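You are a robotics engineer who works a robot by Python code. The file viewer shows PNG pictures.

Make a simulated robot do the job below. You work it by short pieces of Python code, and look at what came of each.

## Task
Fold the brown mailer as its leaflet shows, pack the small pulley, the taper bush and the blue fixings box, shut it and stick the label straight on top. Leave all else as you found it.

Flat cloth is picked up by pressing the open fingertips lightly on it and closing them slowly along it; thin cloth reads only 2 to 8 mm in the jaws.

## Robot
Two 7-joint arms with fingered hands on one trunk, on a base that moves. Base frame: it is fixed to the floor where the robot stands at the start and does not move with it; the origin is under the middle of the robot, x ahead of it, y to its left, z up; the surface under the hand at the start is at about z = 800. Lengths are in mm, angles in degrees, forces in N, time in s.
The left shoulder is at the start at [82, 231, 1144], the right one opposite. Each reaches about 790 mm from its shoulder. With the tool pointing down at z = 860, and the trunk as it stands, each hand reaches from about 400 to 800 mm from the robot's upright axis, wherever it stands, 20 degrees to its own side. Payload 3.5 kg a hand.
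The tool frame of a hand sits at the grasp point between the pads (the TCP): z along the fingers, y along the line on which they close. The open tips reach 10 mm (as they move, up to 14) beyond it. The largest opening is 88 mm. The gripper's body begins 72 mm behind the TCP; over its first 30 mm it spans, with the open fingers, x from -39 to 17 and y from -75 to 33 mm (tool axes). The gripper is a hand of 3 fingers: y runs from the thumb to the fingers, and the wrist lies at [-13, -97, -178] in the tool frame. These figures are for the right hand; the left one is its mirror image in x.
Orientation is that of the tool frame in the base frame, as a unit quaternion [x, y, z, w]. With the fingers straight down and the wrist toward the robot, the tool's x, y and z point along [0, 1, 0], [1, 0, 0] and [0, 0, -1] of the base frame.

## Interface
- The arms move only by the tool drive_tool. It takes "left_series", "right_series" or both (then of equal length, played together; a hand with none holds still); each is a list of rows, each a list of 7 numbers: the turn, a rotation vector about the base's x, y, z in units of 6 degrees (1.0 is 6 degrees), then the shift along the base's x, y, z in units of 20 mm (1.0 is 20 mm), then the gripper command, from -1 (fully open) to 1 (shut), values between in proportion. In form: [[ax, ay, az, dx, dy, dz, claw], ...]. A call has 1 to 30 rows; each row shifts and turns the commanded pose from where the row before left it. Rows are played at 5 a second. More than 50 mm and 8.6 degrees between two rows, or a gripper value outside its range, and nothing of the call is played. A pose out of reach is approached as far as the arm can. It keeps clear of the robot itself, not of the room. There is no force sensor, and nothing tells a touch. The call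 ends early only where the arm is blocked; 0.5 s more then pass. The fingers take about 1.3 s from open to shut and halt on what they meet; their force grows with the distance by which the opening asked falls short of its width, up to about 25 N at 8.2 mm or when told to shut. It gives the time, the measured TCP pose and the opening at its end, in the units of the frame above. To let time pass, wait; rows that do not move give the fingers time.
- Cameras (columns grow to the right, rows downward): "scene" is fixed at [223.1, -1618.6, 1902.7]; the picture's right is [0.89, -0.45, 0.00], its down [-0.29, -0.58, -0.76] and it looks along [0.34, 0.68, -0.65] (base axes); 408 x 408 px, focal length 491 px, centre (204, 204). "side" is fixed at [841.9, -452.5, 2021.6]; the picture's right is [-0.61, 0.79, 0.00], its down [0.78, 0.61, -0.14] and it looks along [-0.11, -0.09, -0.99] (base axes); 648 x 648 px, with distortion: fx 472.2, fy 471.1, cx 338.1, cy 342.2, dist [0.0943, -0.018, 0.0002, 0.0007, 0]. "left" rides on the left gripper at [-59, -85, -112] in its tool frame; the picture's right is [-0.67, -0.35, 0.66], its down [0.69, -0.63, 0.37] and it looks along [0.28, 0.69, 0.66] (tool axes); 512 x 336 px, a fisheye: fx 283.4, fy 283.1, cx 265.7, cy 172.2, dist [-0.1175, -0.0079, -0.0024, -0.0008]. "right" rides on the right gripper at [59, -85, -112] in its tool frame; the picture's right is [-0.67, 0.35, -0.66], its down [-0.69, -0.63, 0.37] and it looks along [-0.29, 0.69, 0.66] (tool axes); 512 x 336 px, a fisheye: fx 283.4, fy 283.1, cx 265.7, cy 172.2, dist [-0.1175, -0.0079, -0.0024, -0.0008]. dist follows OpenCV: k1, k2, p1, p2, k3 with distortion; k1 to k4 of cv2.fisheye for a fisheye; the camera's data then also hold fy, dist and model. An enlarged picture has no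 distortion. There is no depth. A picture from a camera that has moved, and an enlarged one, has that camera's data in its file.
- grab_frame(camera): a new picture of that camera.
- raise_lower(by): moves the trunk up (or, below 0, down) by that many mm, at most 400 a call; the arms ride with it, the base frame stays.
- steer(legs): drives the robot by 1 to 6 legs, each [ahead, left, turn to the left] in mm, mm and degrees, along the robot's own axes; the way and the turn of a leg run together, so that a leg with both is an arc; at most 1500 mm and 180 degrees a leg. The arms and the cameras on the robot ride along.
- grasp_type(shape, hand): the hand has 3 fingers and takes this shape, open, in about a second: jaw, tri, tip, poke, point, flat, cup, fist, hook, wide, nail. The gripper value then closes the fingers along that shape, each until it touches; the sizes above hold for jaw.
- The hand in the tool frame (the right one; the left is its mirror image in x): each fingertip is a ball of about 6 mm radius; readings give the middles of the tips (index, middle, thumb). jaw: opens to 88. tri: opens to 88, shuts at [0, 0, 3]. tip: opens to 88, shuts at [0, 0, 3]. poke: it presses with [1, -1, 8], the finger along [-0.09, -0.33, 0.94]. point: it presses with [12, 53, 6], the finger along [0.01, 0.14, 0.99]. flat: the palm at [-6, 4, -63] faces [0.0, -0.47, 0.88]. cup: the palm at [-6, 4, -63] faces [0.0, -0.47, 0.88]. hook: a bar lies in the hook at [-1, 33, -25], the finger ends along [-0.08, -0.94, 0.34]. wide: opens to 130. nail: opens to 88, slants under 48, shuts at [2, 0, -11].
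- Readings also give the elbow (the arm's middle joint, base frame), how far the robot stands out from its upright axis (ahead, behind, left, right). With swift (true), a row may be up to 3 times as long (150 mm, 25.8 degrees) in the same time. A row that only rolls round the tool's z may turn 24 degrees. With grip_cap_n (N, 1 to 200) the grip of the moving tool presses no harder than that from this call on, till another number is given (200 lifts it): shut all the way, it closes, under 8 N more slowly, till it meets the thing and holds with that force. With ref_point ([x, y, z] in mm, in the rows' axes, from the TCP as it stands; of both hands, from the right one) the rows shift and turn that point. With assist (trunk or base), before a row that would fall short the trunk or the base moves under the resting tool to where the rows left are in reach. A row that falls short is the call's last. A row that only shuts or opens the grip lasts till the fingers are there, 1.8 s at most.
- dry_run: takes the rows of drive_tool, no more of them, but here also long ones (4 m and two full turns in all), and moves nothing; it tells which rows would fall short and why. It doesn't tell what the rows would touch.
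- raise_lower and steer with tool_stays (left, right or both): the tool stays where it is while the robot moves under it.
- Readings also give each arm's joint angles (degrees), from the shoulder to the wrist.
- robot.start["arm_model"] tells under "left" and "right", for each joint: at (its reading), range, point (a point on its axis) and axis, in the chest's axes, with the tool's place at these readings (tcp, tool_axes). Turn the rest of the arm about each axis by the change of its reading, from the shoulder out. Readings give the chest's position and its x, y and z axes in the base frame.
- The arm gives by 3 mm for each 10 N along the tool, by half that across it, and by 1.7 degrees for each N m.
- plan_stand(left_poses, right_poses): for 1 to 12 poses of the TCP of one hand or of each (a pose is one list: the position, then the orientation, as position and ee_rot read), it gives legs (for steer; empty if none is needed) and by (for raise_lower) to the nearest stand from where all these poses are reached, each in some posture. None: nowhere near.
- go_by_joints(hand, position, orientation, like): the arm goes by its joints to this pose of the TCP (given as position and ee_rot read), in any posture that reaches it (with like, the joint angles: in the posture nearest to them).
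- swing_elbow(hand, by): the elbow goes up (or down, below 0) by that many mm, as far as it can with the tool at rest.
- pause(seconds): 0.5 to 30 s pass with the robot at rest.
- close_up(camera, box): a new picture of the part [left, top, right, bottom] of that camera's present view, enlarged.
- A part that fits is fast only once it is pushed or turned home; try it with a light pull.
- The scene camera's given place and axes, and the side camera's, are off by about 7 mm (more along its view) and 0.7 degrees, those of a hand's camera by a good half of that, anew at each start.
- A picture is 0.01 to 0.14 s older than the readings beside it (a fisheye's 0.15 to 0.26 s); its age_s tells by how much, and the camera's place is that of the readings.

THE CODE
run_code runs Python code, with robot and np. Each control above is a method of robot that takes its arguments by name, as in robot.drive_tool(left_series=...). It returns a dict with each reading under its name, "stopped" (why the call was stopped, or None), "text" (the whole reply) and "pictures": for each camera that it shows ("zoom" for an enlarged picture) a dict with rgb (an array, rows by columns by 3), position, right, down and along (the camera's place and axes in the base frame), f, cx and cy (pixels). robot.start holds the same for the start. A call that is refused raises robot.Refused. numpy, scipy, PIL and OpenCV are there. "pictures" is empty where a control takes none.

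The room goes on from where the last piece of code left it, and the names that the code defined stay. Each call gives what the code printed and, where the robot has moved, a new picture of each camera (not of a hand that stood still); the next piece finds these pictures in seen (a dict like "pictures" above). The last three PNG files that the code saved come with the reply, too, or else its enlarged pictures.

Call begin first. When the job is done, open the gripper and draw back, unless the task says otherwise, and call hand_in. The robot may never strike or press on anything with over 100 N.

Request:
begin()

```text
The code runs in /workdir/runs/start0.
time_s: 0.0
left_position: [547.4, -74.6, 1111.6]
left_ee_rot: [0.706, 0.708, 0.001, -0.002]
left_width: 87.6
left_shape: jaw
left_fingertips: [[-4.5, 48.5, 1.8], [8.4, 50.3, 3.6], [0.2, -50.3, 1.1]]
left_joint angles: [121.0, 28.1, -76.6, 78.7, 108.8, -103.4, 110.0]
left_elbow: [362.0, 213.9, 1261.8]
right_position: [381.9, -411.5, 953.6]
right_ee_rot: [0.707, 0.707, 0.0, -0.001]
right_width: 87.4
right_shape: jaw
right_fingertips: [[5.2, 48.8, 2.2], [-9.2, 50.1, 2.6], [0.1, -50.0, 1.5]]
right_joint angles: [12.9, 143.0, -36.6, 133.8, 51.4, -7.8, 85.3]
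right_elbow: [89.5, -436.2, 1347.8]
trunk travel left (down, up): [-202.0, 252.0]
robot x, y, heading: [-0.7, 1.6, -0.2]
stands out: [612.0, 230.0, 298.0, 509.0]
chest position: [24.5, -0.6, 1123.4]
chest axes: [[0.9853, 0.0003, -0.1707], [0.0, 1.0, 0.0016], [0.1707, -0.0015, 0.9853]]
at 0 s; pictures: scene, right, left, side
```

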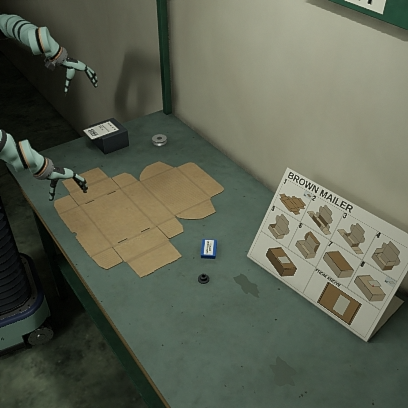

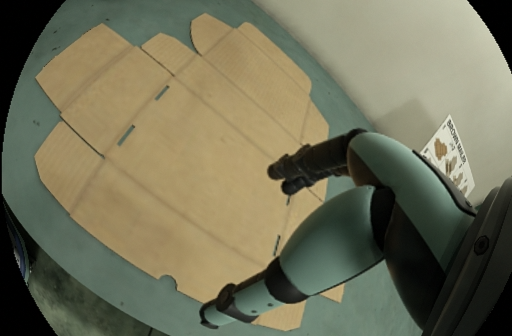

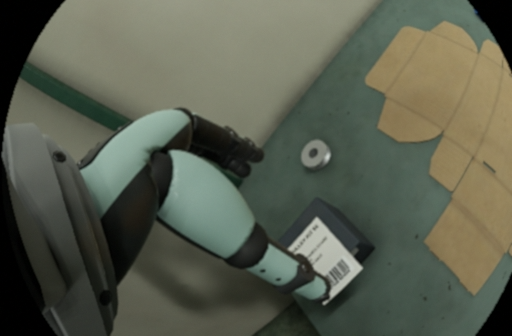

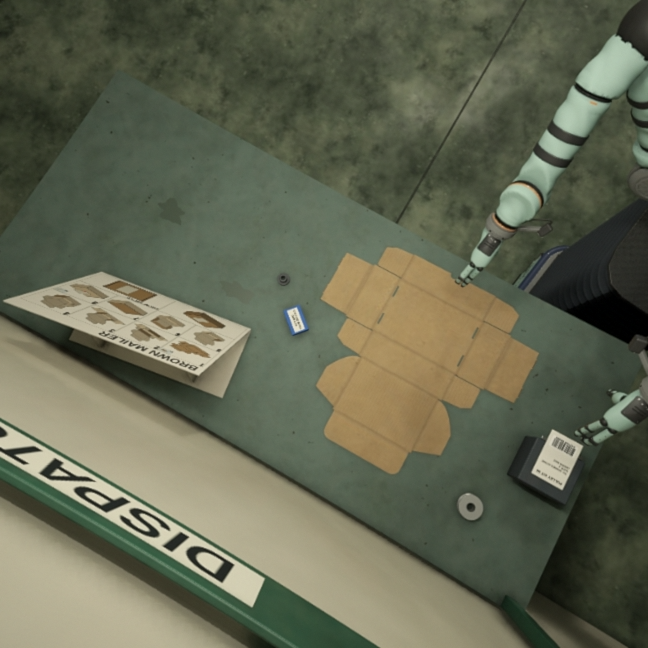

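```python
r=robot.close_up(camera="scene", box=[240,160,408,345])
from PIL import Image
Image.fromarray(r['pictures']['zoom']['rgb']).save('a.png')
print(r['pictures']['zoom']['rgb'].shape)
print(r['text'])
print(robot.start.keys())
print(robot.start['arm_model'])
```

```text
(408, 408, 3)
2.21 times; it has an f, cx and cy of its own
dict_keys(['stopped', 'text', 'time_s', 'left_position', 'left_ee_rot', 'left_width', 'left_shape', 'left_fingertips', 'left_joint angles', 'left_elbow', 'right_position', 'right_ee_rot', 'right_width', 'right_shape', 'right_fingertips', 'right_joint angles', 'right_elbow', 'trunk travel left (down, up)', 'robot x, y, heading', 'stands out', 'chest position', 'chest axes', 'pictures', 'arm_model'])
{'left': {'at': [121.05, 28.06, -76.57, 78.72, 108.85, -103.44, 110.02], 'range': [[-66.0, 170.0], [-23.0, 147.0], [-147.0, 147.0], [2.0, 144.0], [-164.0, 164.0], [-164.0, 164.0], [-172.0, 172.0]], 'point': [[36.6, 174.8, 0.5], [53.6, 233.3, 29.3], [129.4, 236.1, 78.3], [307.5, 213.8, 192.5], [349.4, 131.2, 217.6], [388.4, -58.1, 238.2], [428.6, -58.2, 200.6]], 'axis': [[0.0006, -0.9558, -0.294], [-0.5182, -0.2518, 0.8173], [-0.8398, -0.0312, -0.5421], [0.5417, 0.0202, -0.8403], [-0.2007, 0.9739, -0.1059], [-0.9208, 0.2962, -0.2536], [-0.7306, 0.0017, 0.6828]], 'slides': [False, False, False, False, False, False, False], 'tcp': [514.6, -71.2, 79.8], 'tool_axes': [[0.0004, 1.0, -0.0021], [0.985, 0.0, 0.1726], [0.1726, -0.0021, -0.985]]}, 'right': {'at': [12.85, 143.01, -36.59, 133.84, 51.39, -7.82, 85.35], 'range': [[-66.0, 170.0], [-23.0, 147.0], [-147.0, 147.0], [2.0, 144.0], [-164.0, 164.0], [-164.0, 164.0], [-172.0, 172.0]], 'point': [[36.5, -171.3, 1.0], [40.9, -238.5, 1.6], [28.9, -293.1, 72.6], [26.6, -432.7, 233.1], [108.9, -443.2, 184.8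], [251.6, -420.6, 54.8], [291.8, -420.7, 17.2]], 'axis': [[-0.0011, -0.9549, 0.297], [-0.9743, -0.0658, -0.2153], [-0.1327, -0.6048, 0.7853], [0.4347, 0.6765, 0.5944], [0.7344, 0.1158, -0.6688], [0.9549, -0.0686, 0.2888], [0.7303, -0.0013, -0.6831]], 'slides': [False, False, False, False, False, False, False], 'tcp': [377.7, -408.3, -103.7], 'tool_axes': [[-0.0008, 1.0, -0.0028], [0.9851, 0.0013, 0.1721], [0.1721, -0.0026, -0.9851]]}}
at 0 s; pictures: a.png
```

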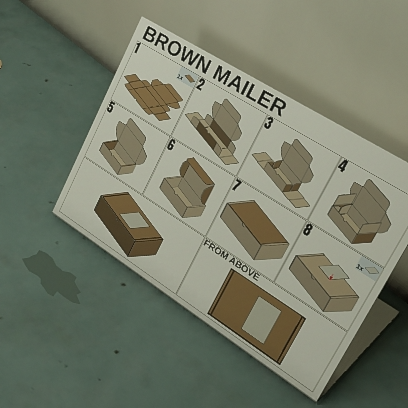

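```python
import cv2
def zoom(cam,box):
    return robot.close_up(camera=cam, box=list(map(int,box)))['pictures']['zoom']
def save(a,name,s=1):
    a=np.asarray(a)
    if s!=1: a=cv2.resize(a,None,fx=s,fy=s,interpolation=cv2.INTER_CUBIC)
    Image.fromarray(a).save(name)
z1=zoom('scene',[270,180,338,248]); z2=zoom('scene',[332,210,400,278]); z3=zoom('scene',[258,210,326,278])
save(z1['rgb'],'a.png',2.5);save(z2['rgb'],'b.png',2.5);save(z3['rgb'],'c.png',2.5)
```

```text
at 0 s; pictures: a.png, b.png, c.png
```

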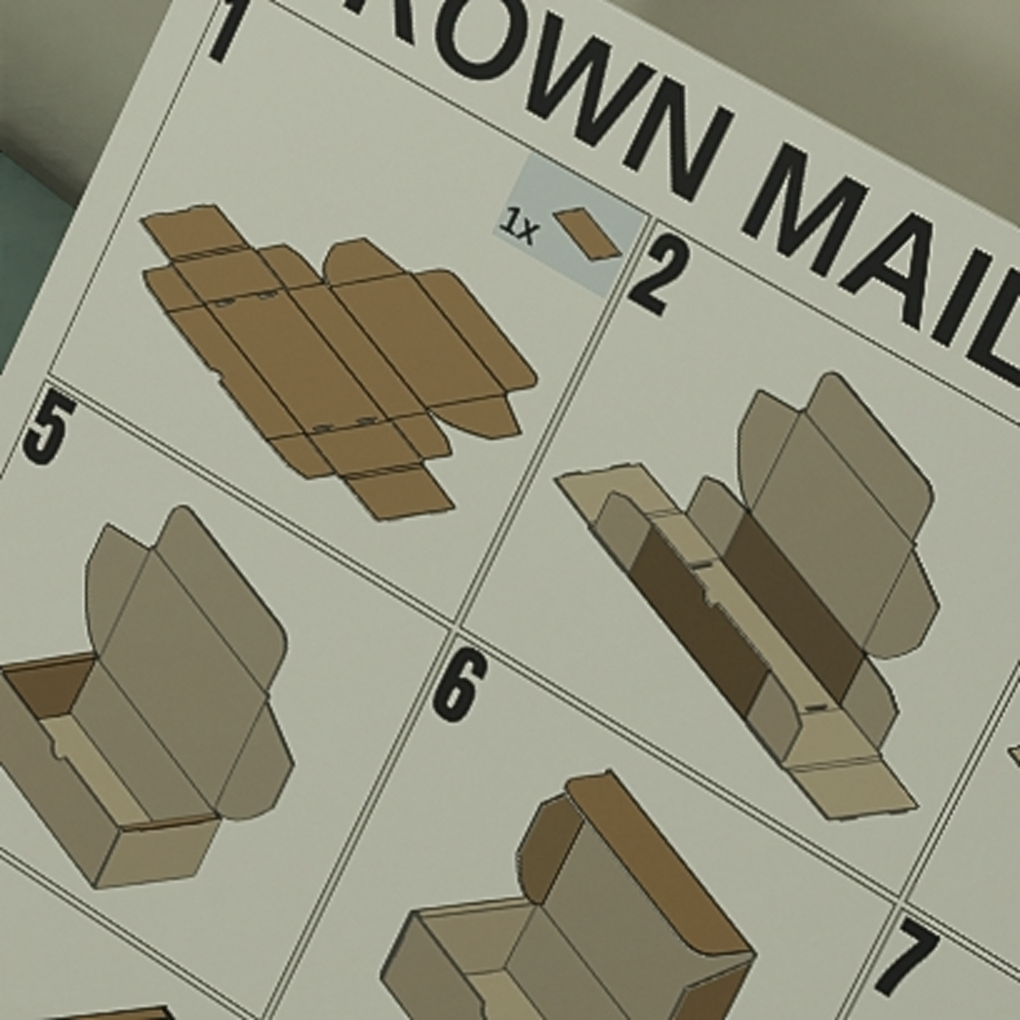

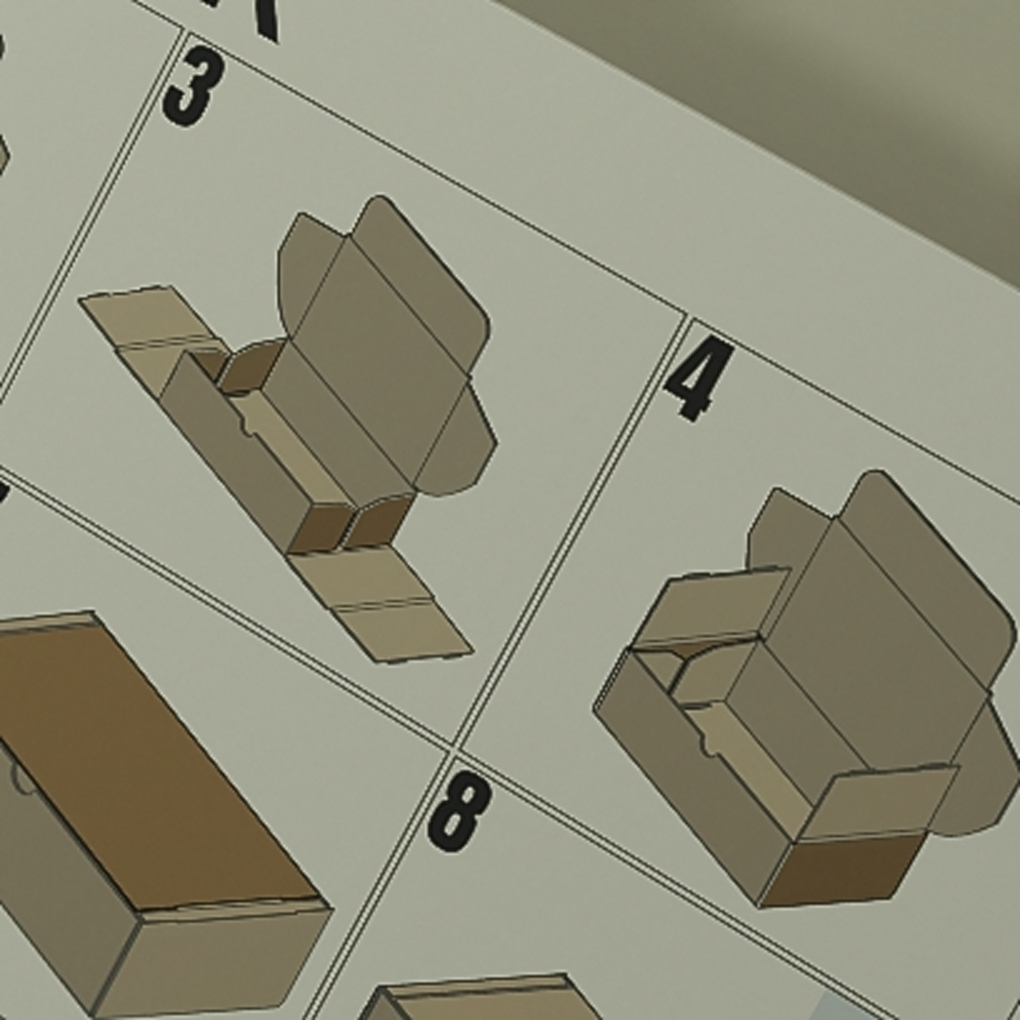

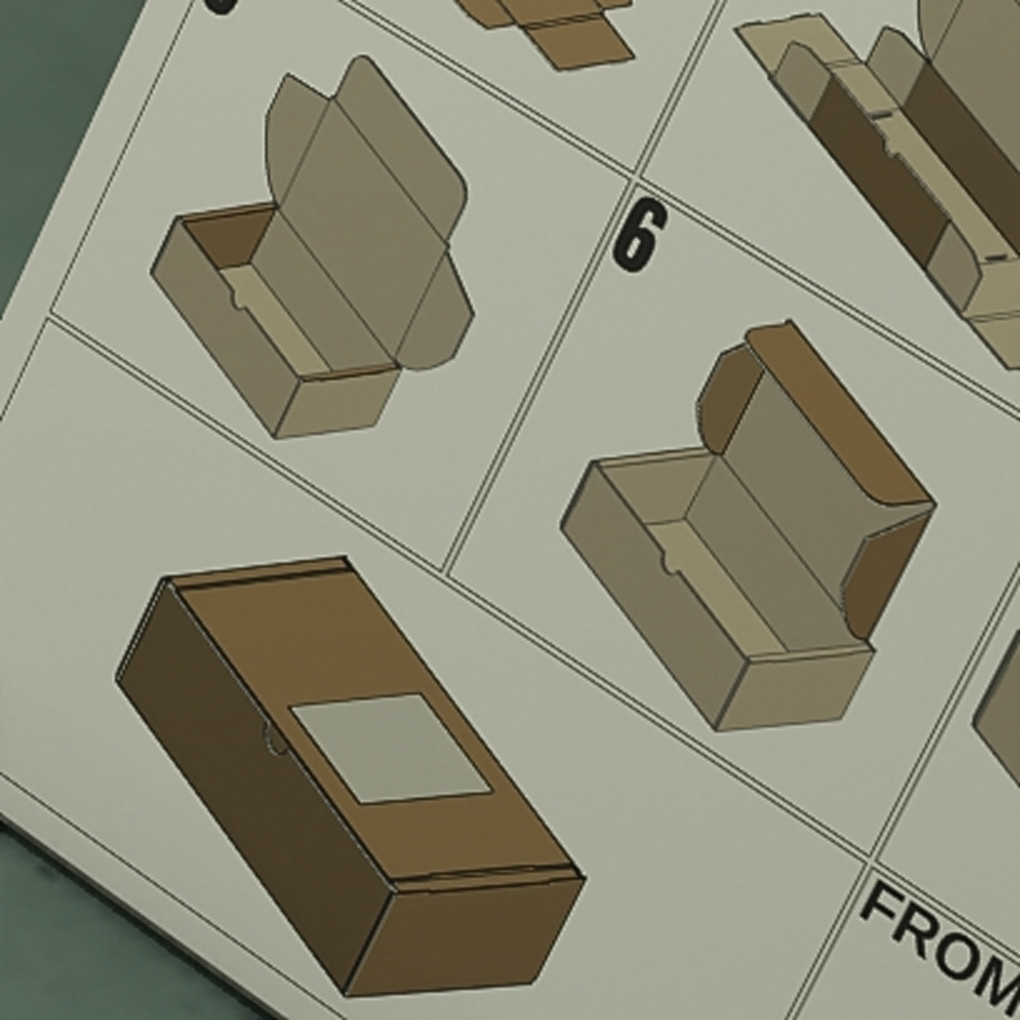

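```python
z1=zoom('scene',[322,240,398,316]); z2=zoom('scene',[310,260,378,328]); z3=zoom('side',[300,230,560,490])
save(z1['rgb'],'a.png',2.5);save(z2['rgb'],'b.png',2.5);save(z3['rgb'],'c.png',1.8)
print({k:v for k,v in z3.items() if k!='rgb'}, z3['rgb'].shape)
print({k:v for k,v in robot.start['pictures']['side'].items() if k!='rgb'})
print({k:v for k,v in robot.start['pictures']['right'].items() if k!='rgb'})
```

```text
{'position': array([ 841.9, -452.5, 2021.6]), 'right': array([-0.6114,  0.7913,  0.    ]), 'down': array([ 0.7832,  0.6051, -0.1433]), 'along': array([-0.1134, -0.0876, -0.9897]), 'f': 1183.3, 'cx': 99.2, 'cy': 280.2, 'age_s': 0.018} (648, 648, 3)
{'position': array([ 841.9, -452.5, 2021.6]), 'right': array([-0.6114,  0.7913,  0.    ]), 'down': array([ 0.7832,  0.6051, -0.1433]), 'along': array([-0.1134, -0.0876, -0.9897]), 'f': 472.2, 'cx': 338.1, 'cy': 342.2, 'fy': 471.1, 'dist': array([ 0.0943, -0.018 ,  0.0002,  0.0007,  0.    ]), 'model': 'radial', 'age_s': 0.018}
{'position': array([ 295. , -352.1, 1066.3]), 'right': array([ 0.3512, -0.6691,  0.6551]), 'down': array([-0.6298, -0.6865, -0.3635]), 'along': array([ 0.6928, -0.2849, -0.6625]), 'f': 283.4, 'cx': 265.7, 'cy': 172.2, 'fy': 283.1, 'dist': array([-0.1175, -0.0079, -0.0024, -0.0008]), 'model': 'fisheye', 'age_s': 0.205}
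at 0 s; pictures: a.png, b.png, c.png
```

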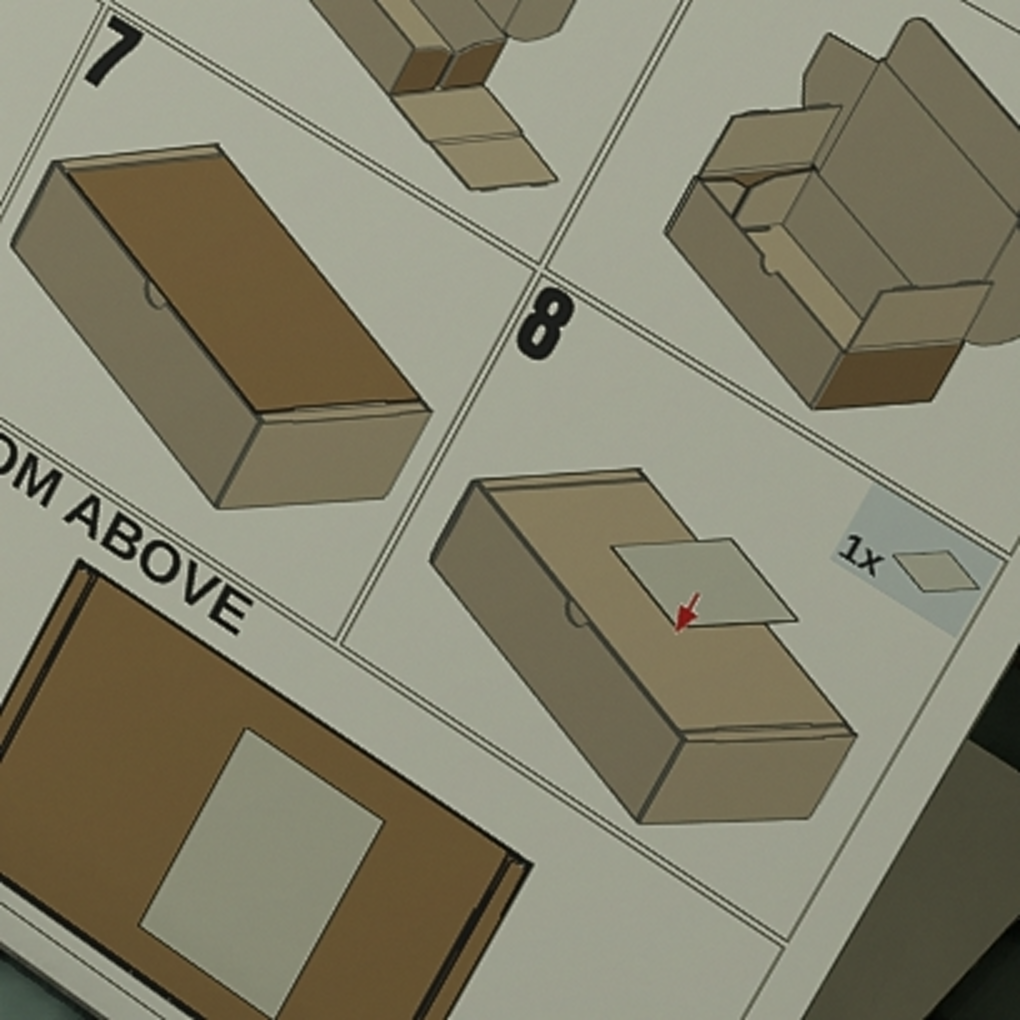

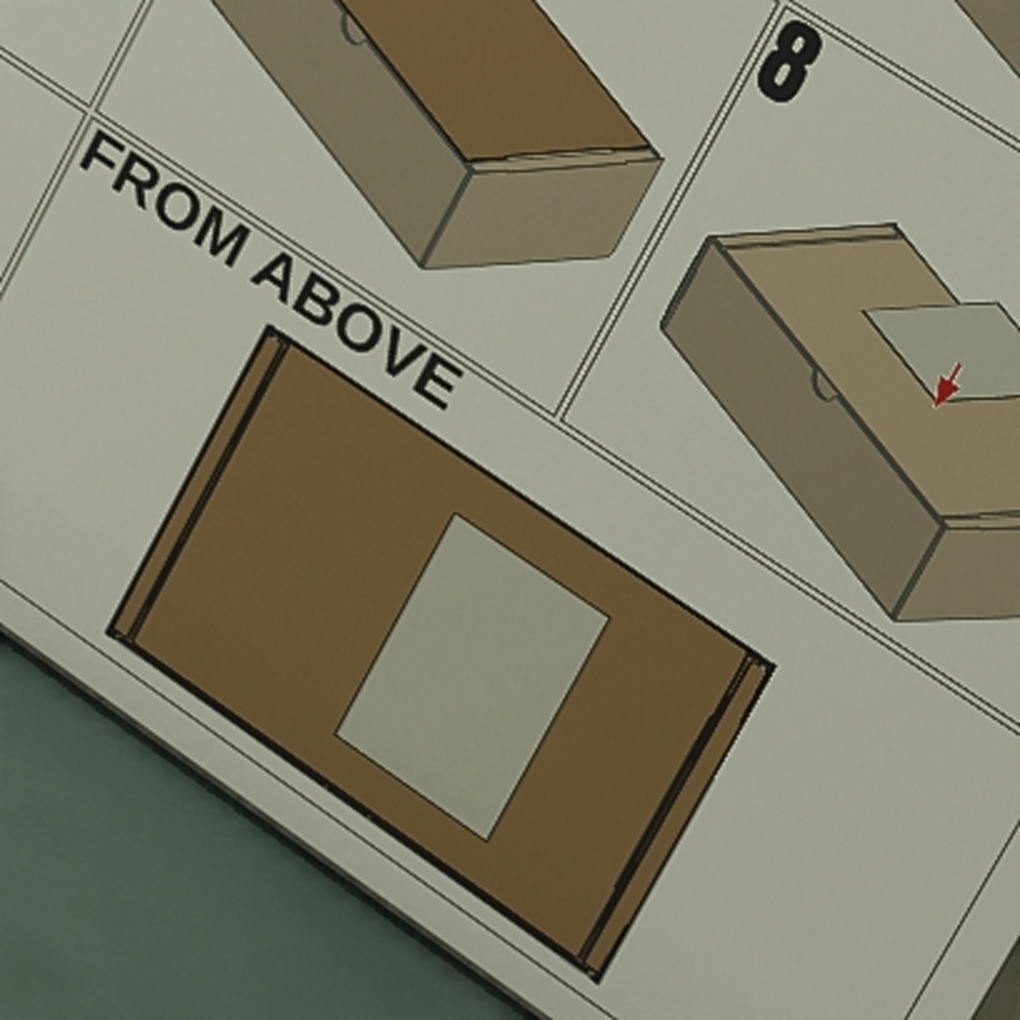

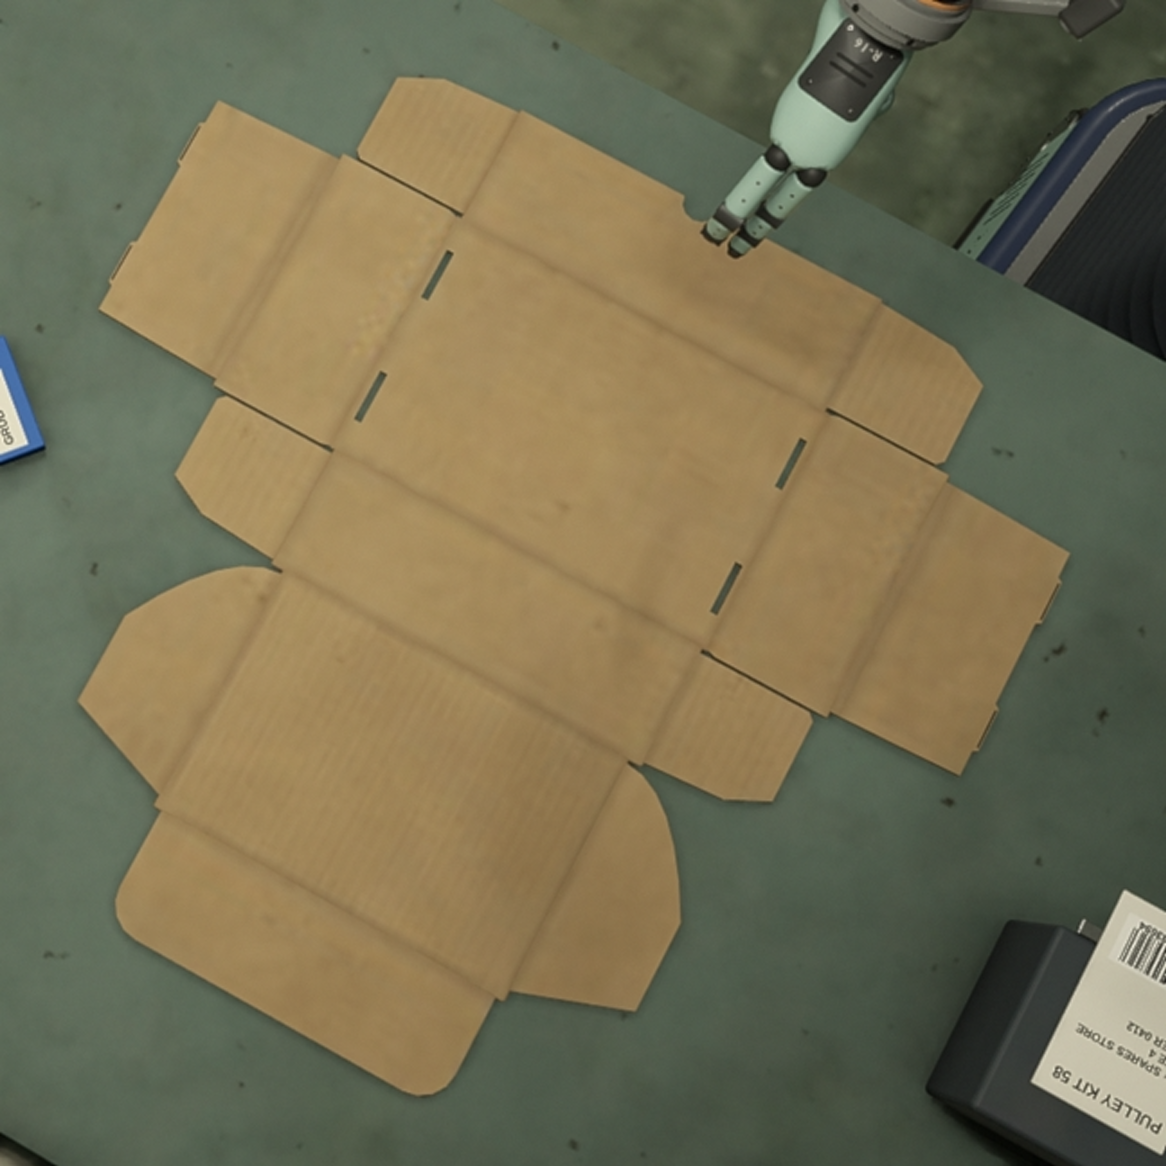

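```python
from scipy.spatial.transform import Rotation as Rot
def proj(c,P):
    P=np.asarray(P,float); d=P-np.asarray(c['position'])
    x=d@np.asarray(c['right']); y=d@np.asarray(c['down']); z=d@np.asarray(c['along'])
    fy=c.get('fy',c['f'])
    if c.get('model')=='fisheye':
        r=np.hypot(x,y); th=np.arctan2(r,z); k=c['dist']
        td=th*(1+k[0]*th**2+k[1]*th**4+k[2]*th**6+k[3]*th**8)
        s=td/np.maximum(r,1e-9)
        u=c['f']*x*s+c['cx']; v=fy*y*s+c['cy']
        u=np.where(th>1.35,-1e4,u)
        return np.stack([u,v],-1)
    a=x/z;b=y/z
    if c.get('model')=='radial':
        k1,k2,p1,p2,k3=c['dist']; r2=a*a+b*b; g=1+k1*r2+k2*r2**2+k3*r2**3
        a,b=a*g+2*p1*a*b+p2*(r2+2*a*a), b*g+p1*(r2+2*b*b)+2*p2*a*b
    return np.stack([c['f']*a+c['cx'],fy*b+c['cy']],-1)
def ray(c,u,v):
    fy=c.get('fy',c['f'])
    K=np.array([[c['f'],0,c['cx']],[0,fy,c['cy']],[0,0,1.]])
    p=np.array([[[u,v]]],float)
    if c.get('model')=='fisheye': a,b=cv2.fisheye.undistortPoints(p,K,np.array(c['dist'],float))[0,0]
    elif c.get('model')=='radial': a,b=cv2.undistortPoints(p,K,np.array(c['dist'],float))[0,0]
    else: a,b=(u-c['cx'])/c['f'],(v-c['cy'])/fy
    d=a*np.asarray(c['right'])+b*np.asarray(c['down'])+np.asarray(c['along'])
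    return d/np.linalg.norm(d)
def onz(c,u,v,z=800):
    d=ray(c,u,v); p=np.asarray(c['position']); return p+d*(z-p[2])/d[2]
def tri(obs):
    A=np.zeros((3,3));b=np.zeros(3)
    for c,u,v in obs:
        d=ray(c,u,v);M=np.eye(3)-np.outer(d,d);A+=M;b+=M@np.asarray(c['position'])
    p=np.linalg.solve(A,b)
    return p,[float(np.linalg.norm(np.cross(p-np.asarray(c['position']),ray(c,u,v)))) for c,u,v in obs]
def topmap(c,x0,x1,y0,y1,z=800,s=2,grid=50):
    # picture: up = +x, left = +y
    xs=x1-np.arange(int((x1-x0)*s))/s; ys=y1-np.arange(int((y1-y0)*s))/s
    X,Y=np.meshgrid(xs,ys,indexing='ij')
    uv=proj(c,np.stack([X,Y,np.full_like(X,z)],-1)).astype(np.float32)
    im=cv2.remap(c['rgb'],uv[...,0],uv[...,1],cv2.INTER_CUBIC)
    if grid:
        ov=im.copy()
        for x in range(int(np.ceil(x0/grid))*grid,int(x1),grid):
            r=int((x1-x)*s); cv2.line(ov,(0,r),(im.shape[1],r),(255,255,255),1); cv2.putText(im,str(x),(2,r-2),0,0.45,(255,255,0),1);cv2.putText(ov,str(x),(2,r-2),0,0.45,(255,255,0),1)
        for y in range(int(np.ceil(y0/grid))*grid,int(y1),grid):
            q=int((y1-y)*s); cv2.line(ov,(q,0),(q,im.shape[0]),(255,255,255),1); cv2.putText(im,str(y),(q+2,12),0,0.45,(255,255,0),1);cv2.putText(ov,str(y),(q+2,12),0,0.45,(255,255,0),1)
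        im=cv2.addWeighted(im,0.75,ov,0.25,0)
    return im
zs=zoom('side',[260,200,620,560]); zsc=zoom('scene',[40,100,250,310])
save(topmap(zs,250,900,-800,100,s=1.4),'a.png'); save(topmap(zsc,250,900,-800,100,s=1.4),'b.png')
```

```text
at 0 s; pictures: a.png, b.png
```

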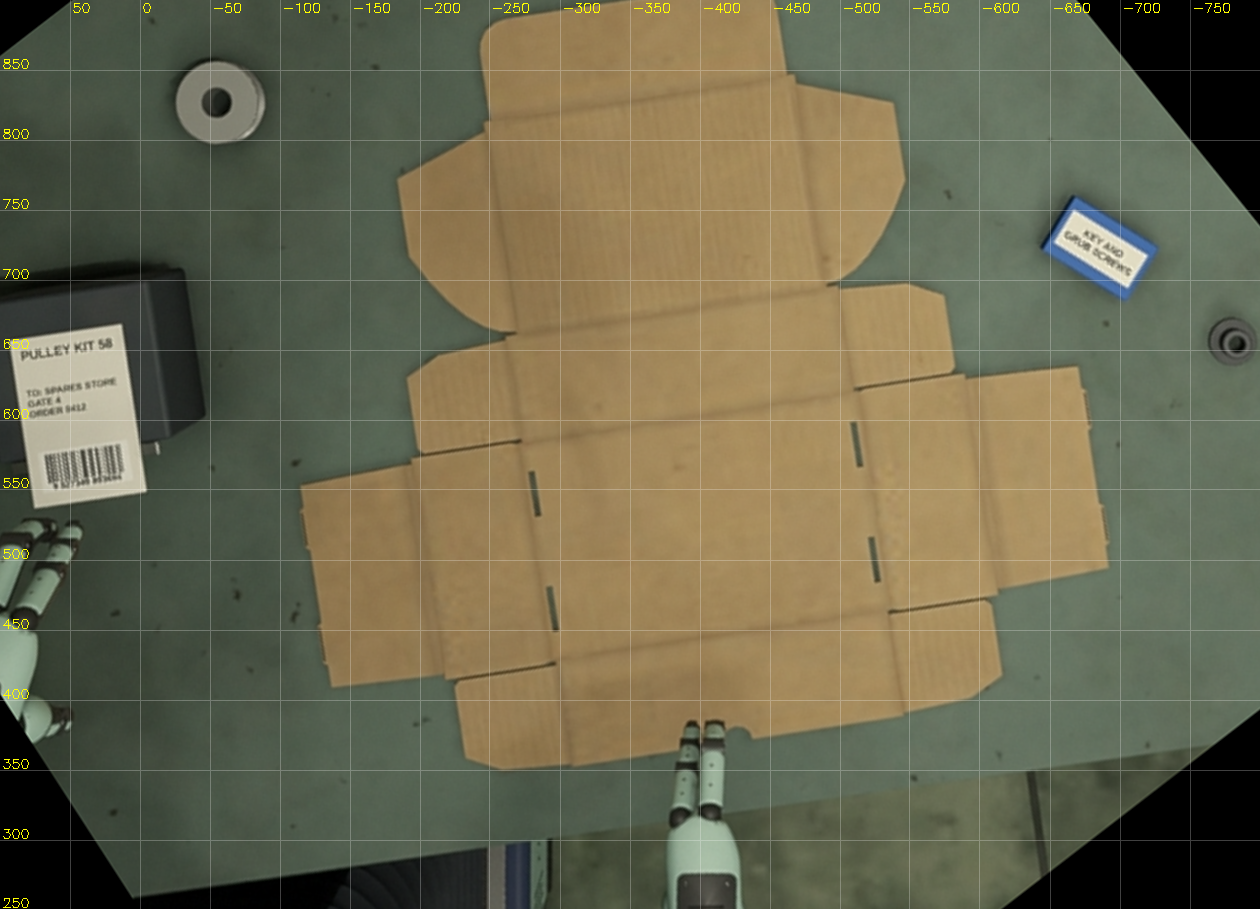

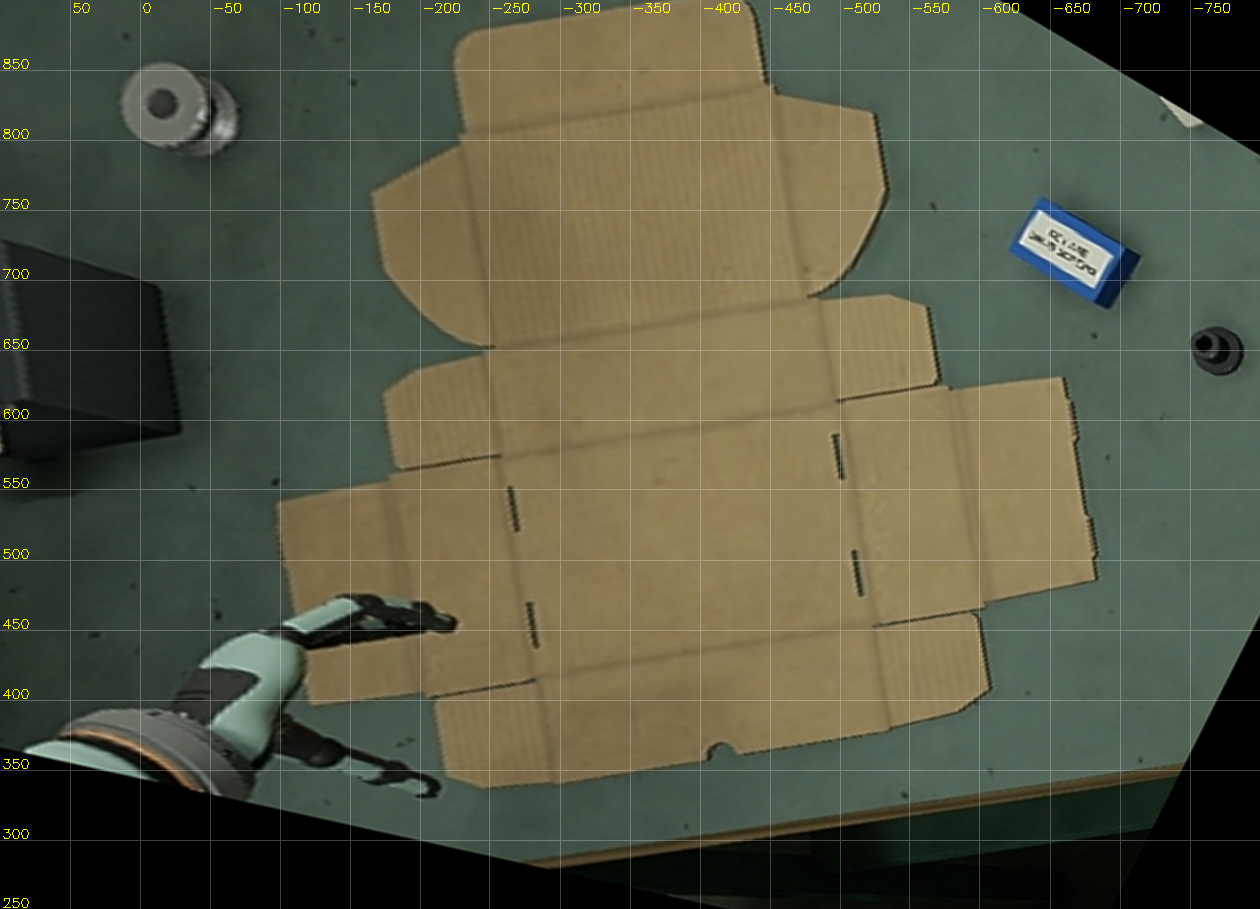

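```python
z1=zoom('scene',[75,100,175,165]); z2=zoom('scene',[175,225,243,293]); z3=zoom('side',[490,405,600,515])
save(z1['rgb'],'a.png',2.5);save(z2['rgb'],'b.png',2.5);save(z3['rgb'],'c.png',1.5)
```

```text
at 0 s; pictures: a.png, b.png, c.png
```

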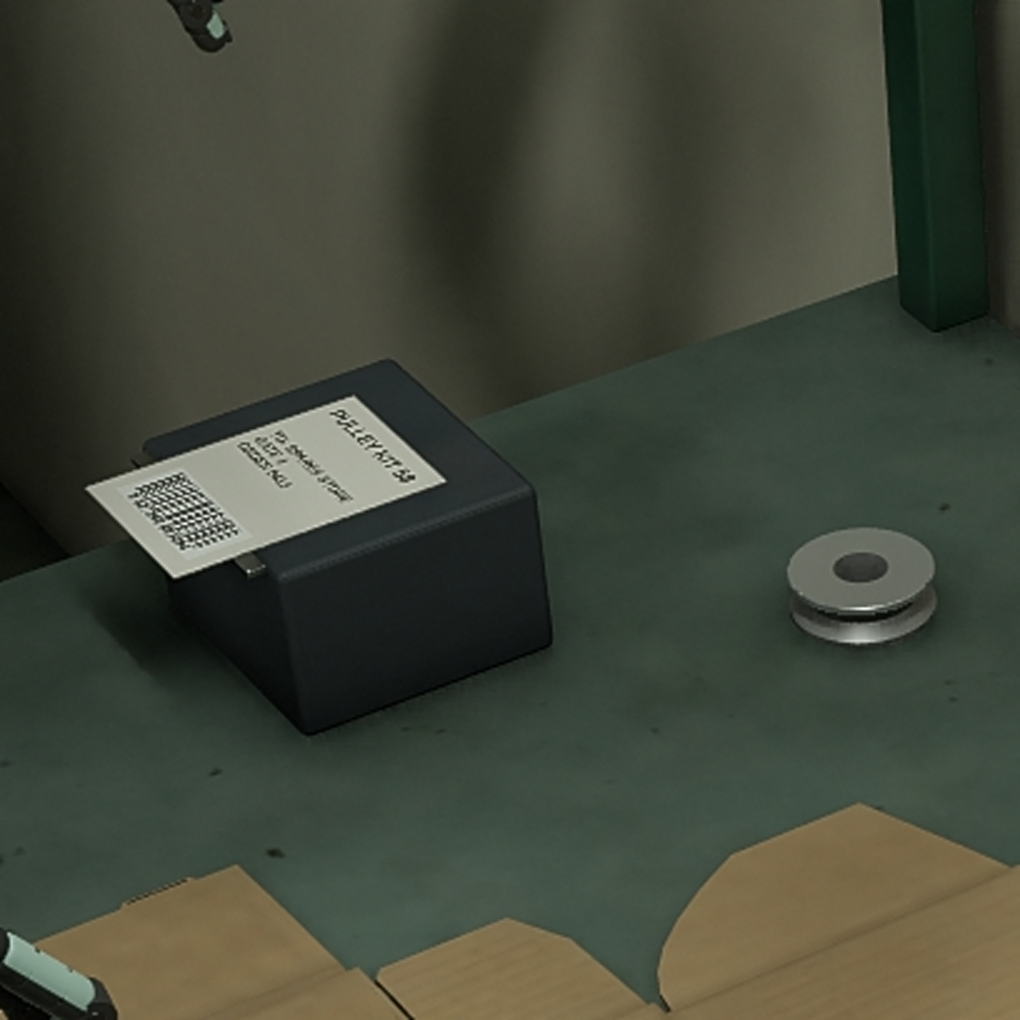

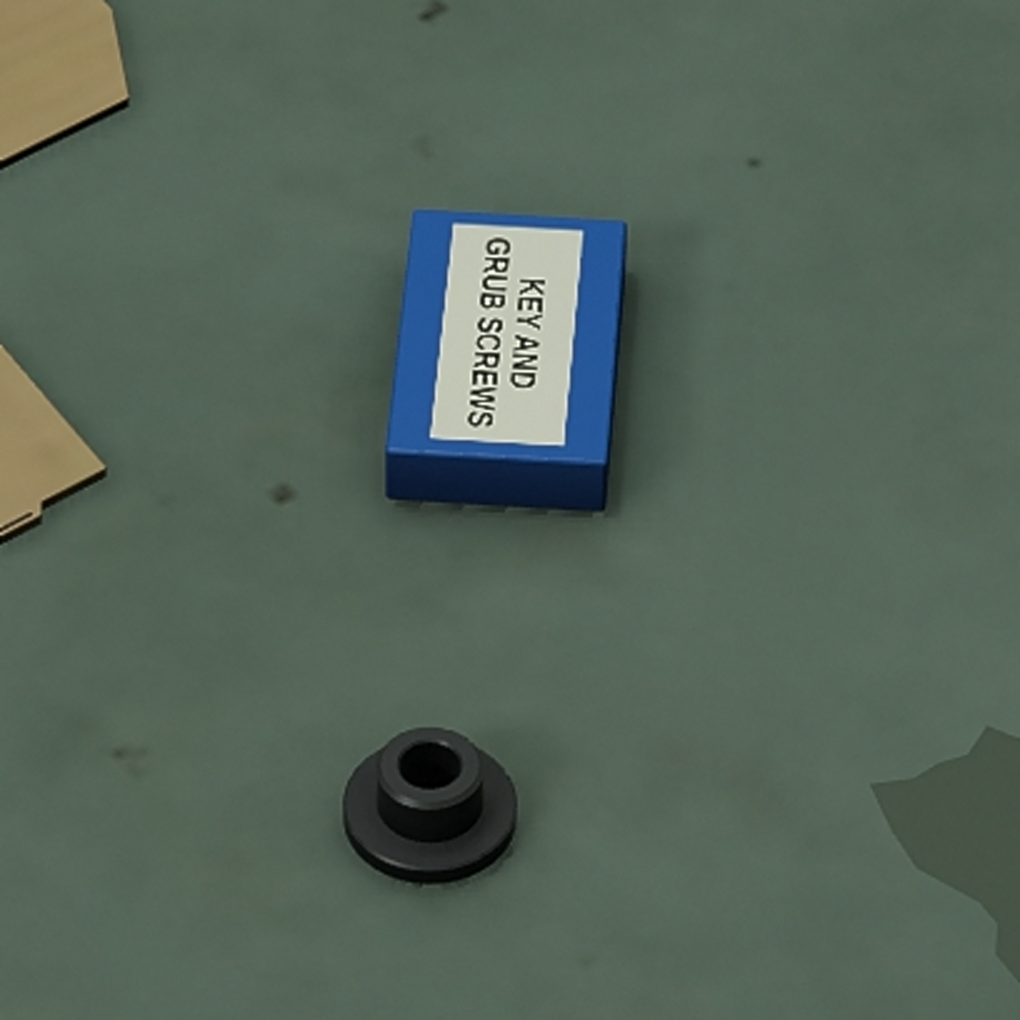

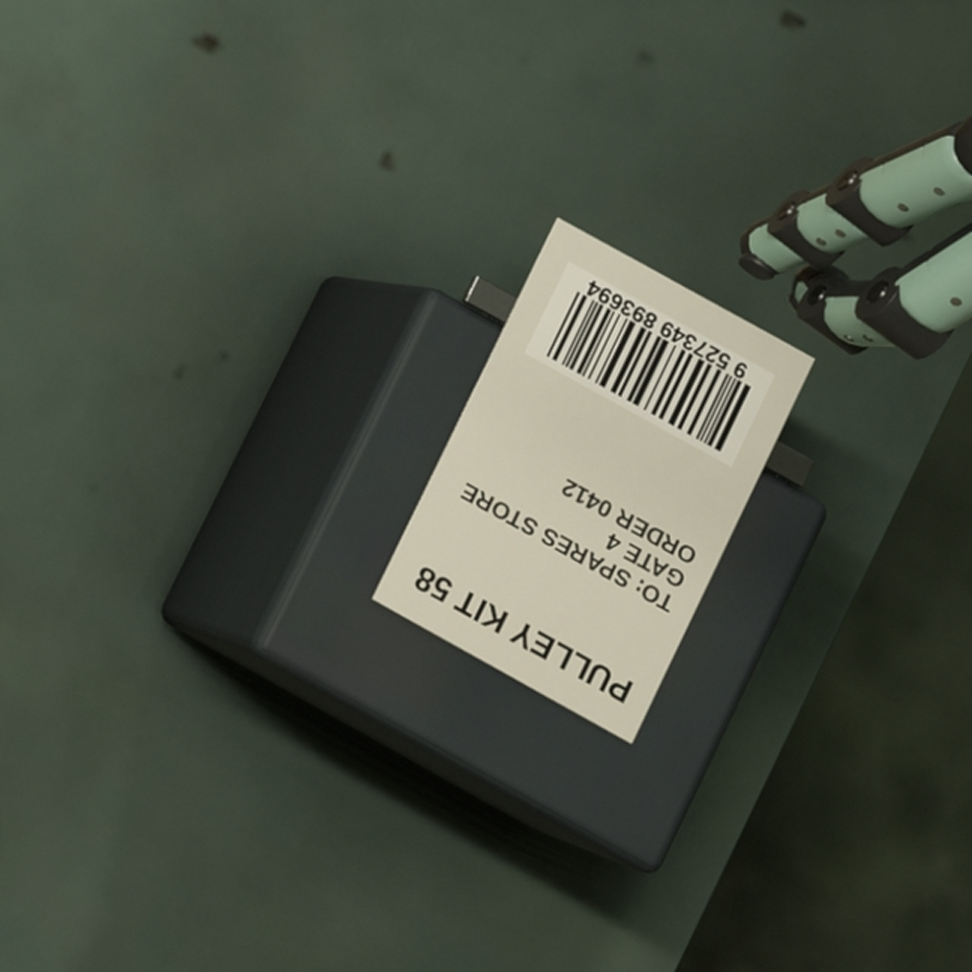

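```python
z1=zoom('scene',[110,210,190,290]); z2=zoom('scene',[45,190,125,270]); z3=zoom('scene',[140,150,230,240])
save(z1['rgb'],'a.png',2.5);save(z2['rgb'],'b.png',2.5);save(z3['rgb'],'c.png',2.5)
```

```text
at 0 s; pictures: a.png, b.png, c.png
```

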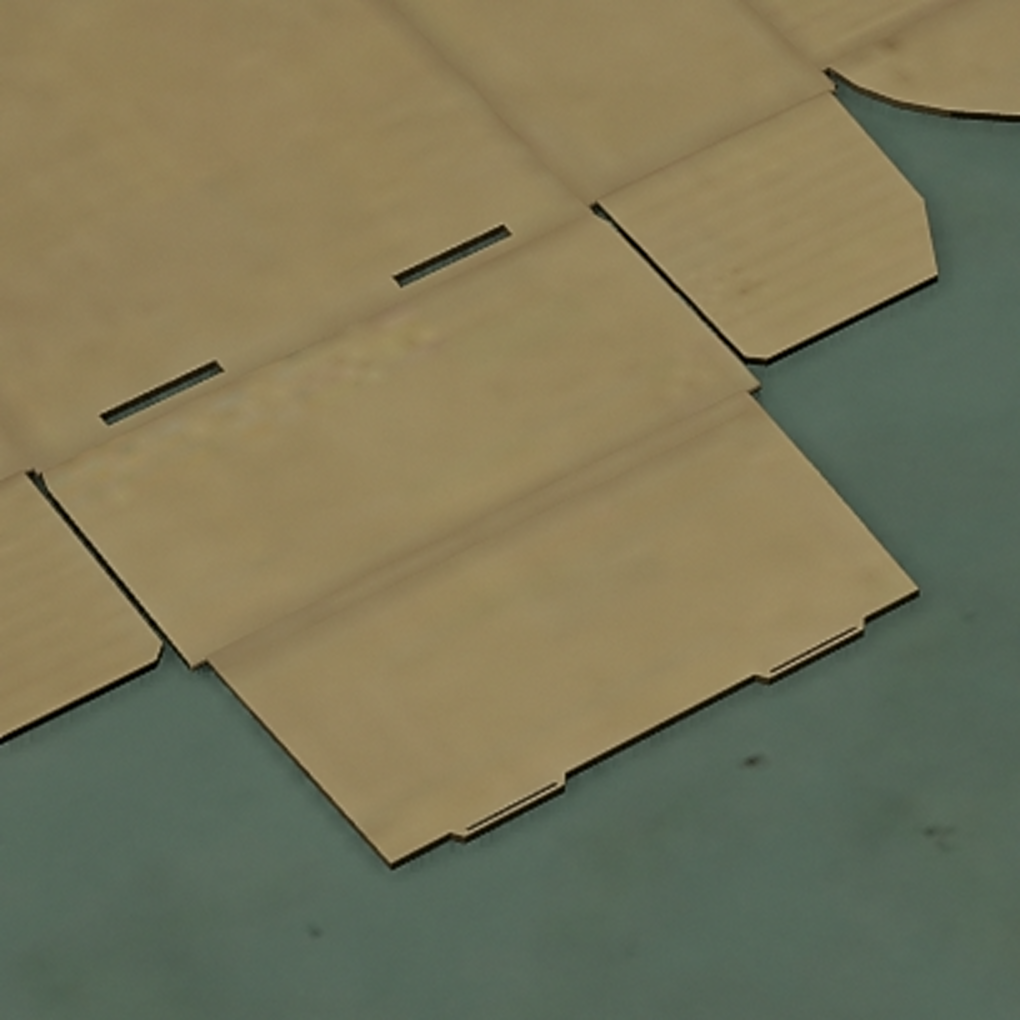

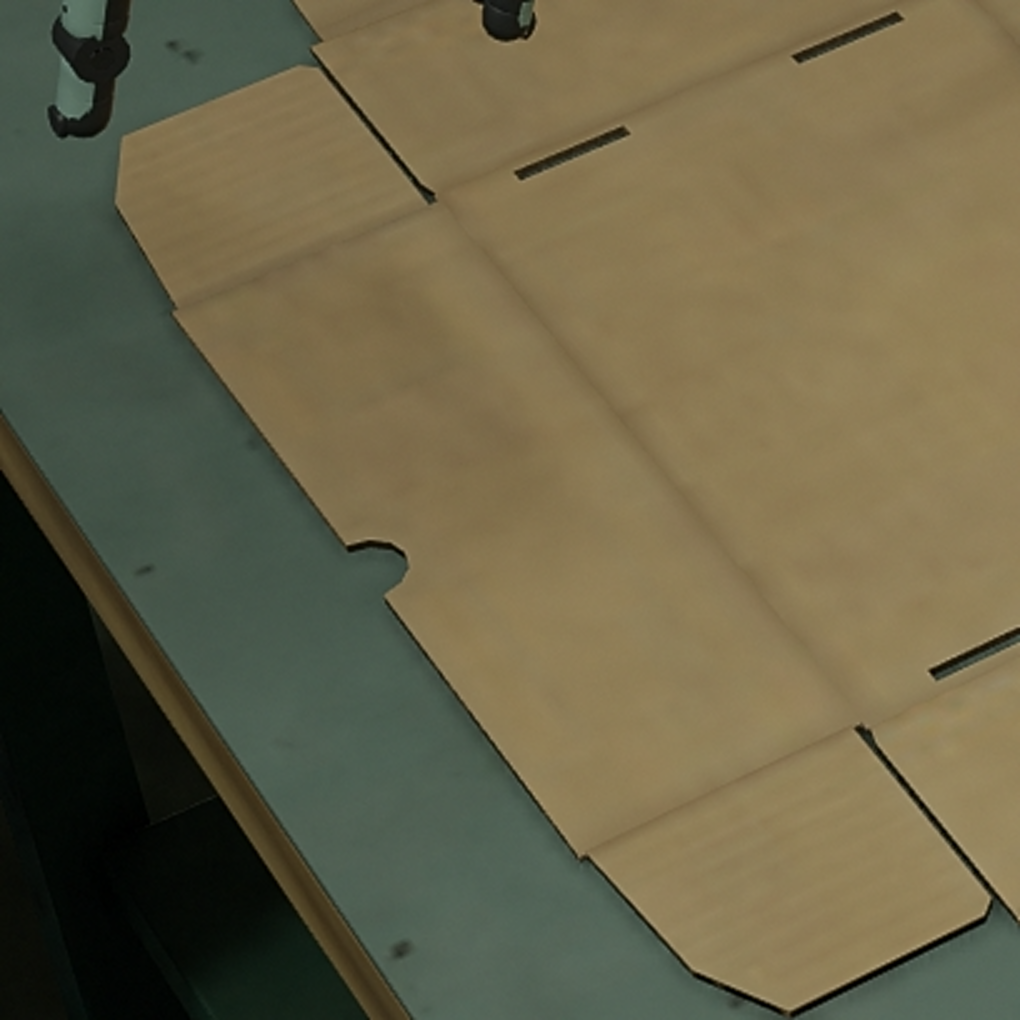

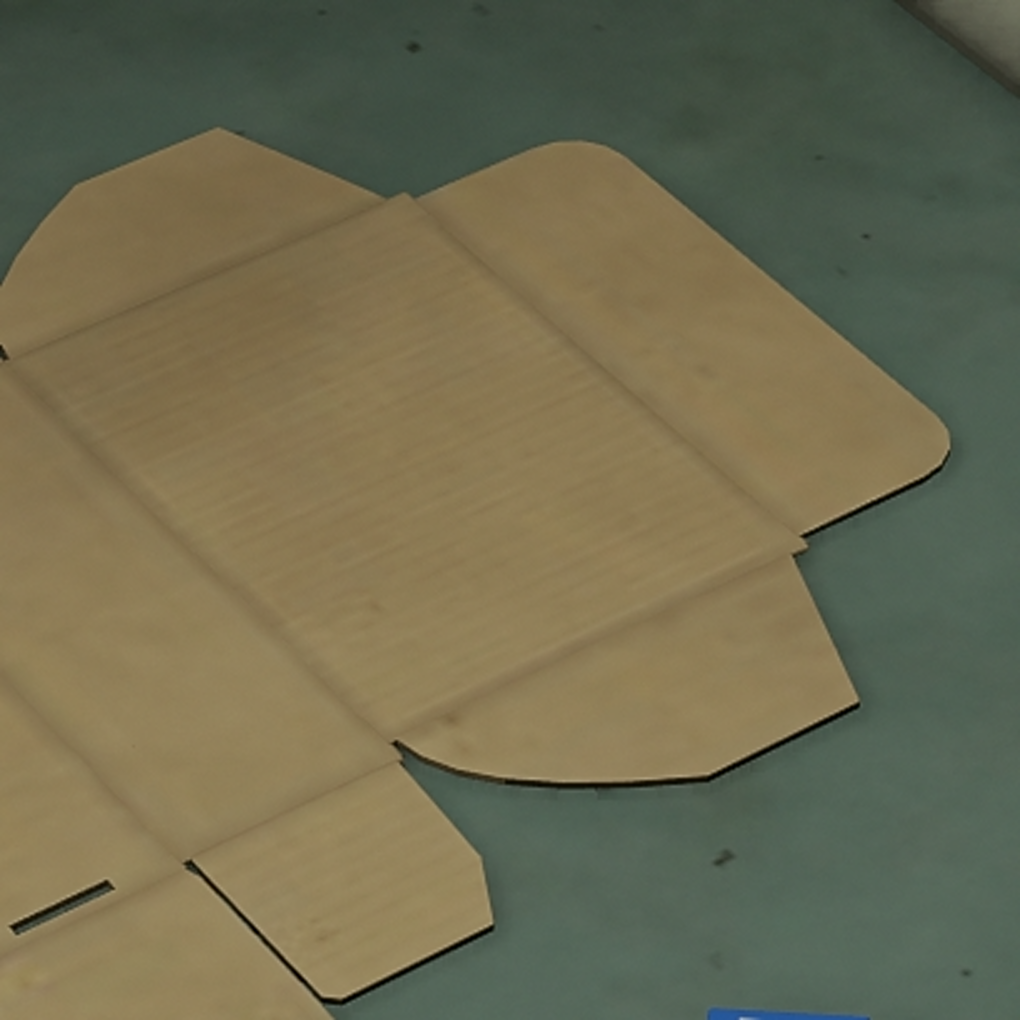

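```python
r=robot.steer(legs=[[-15,-485,0],[0,0,8.6]])
print(r['text'])
```

```text
time_s: 3.7
left_position: [536.4, -477.1, 1111.3]
left_ee_rot: [0.653, 0.758, 0.001, -0.002]
left_width: 87.6
left_shape: jaw
left_fingertips: [[-4.5, 48.5, 1.8], [8.4, 50.3, 3.6], [0.2, -50.3, 1.1]]
left_joint angles: [121.1, 28.0, -76.6, 78.7, 108.9, -103.5, 110.0]
left_elbow: [311.1, -222.1, 1260.5]
right_position: [422.6, -835.8, 954.3]
right_ee_rot: [0.652, 0.758, 0.0, -0.001]
right_width: 87.5
right_shape: jaw
right_fingertips: [[5.2, 48.8, 2.2], [-9.2, 50.1, 2.6], [0.1, -50.0, 1.5]]
right_joint angles: [12.8, 143.1, -36.6, 133.8, 51.4, -7.6, 85.3]
right_elbow: [136.9, -900.1, 1348.7]
trunk travel left (down, up): [-202.0, 252.0]
robot x, y, heading: [-16.2, -485.2, 8.4]
stands out: [611.0, 247.0, 297.0, 510.0]
chest position: [7.9, -483.3, 1123.5]
chest axes: [[0.9744, 0.1466, -0.1703], [-0.1485, 0.9889, 0.002], [0.1687, 0.0233, 0.9854]]
at 4 s; pictures: scene, right, left, side
```

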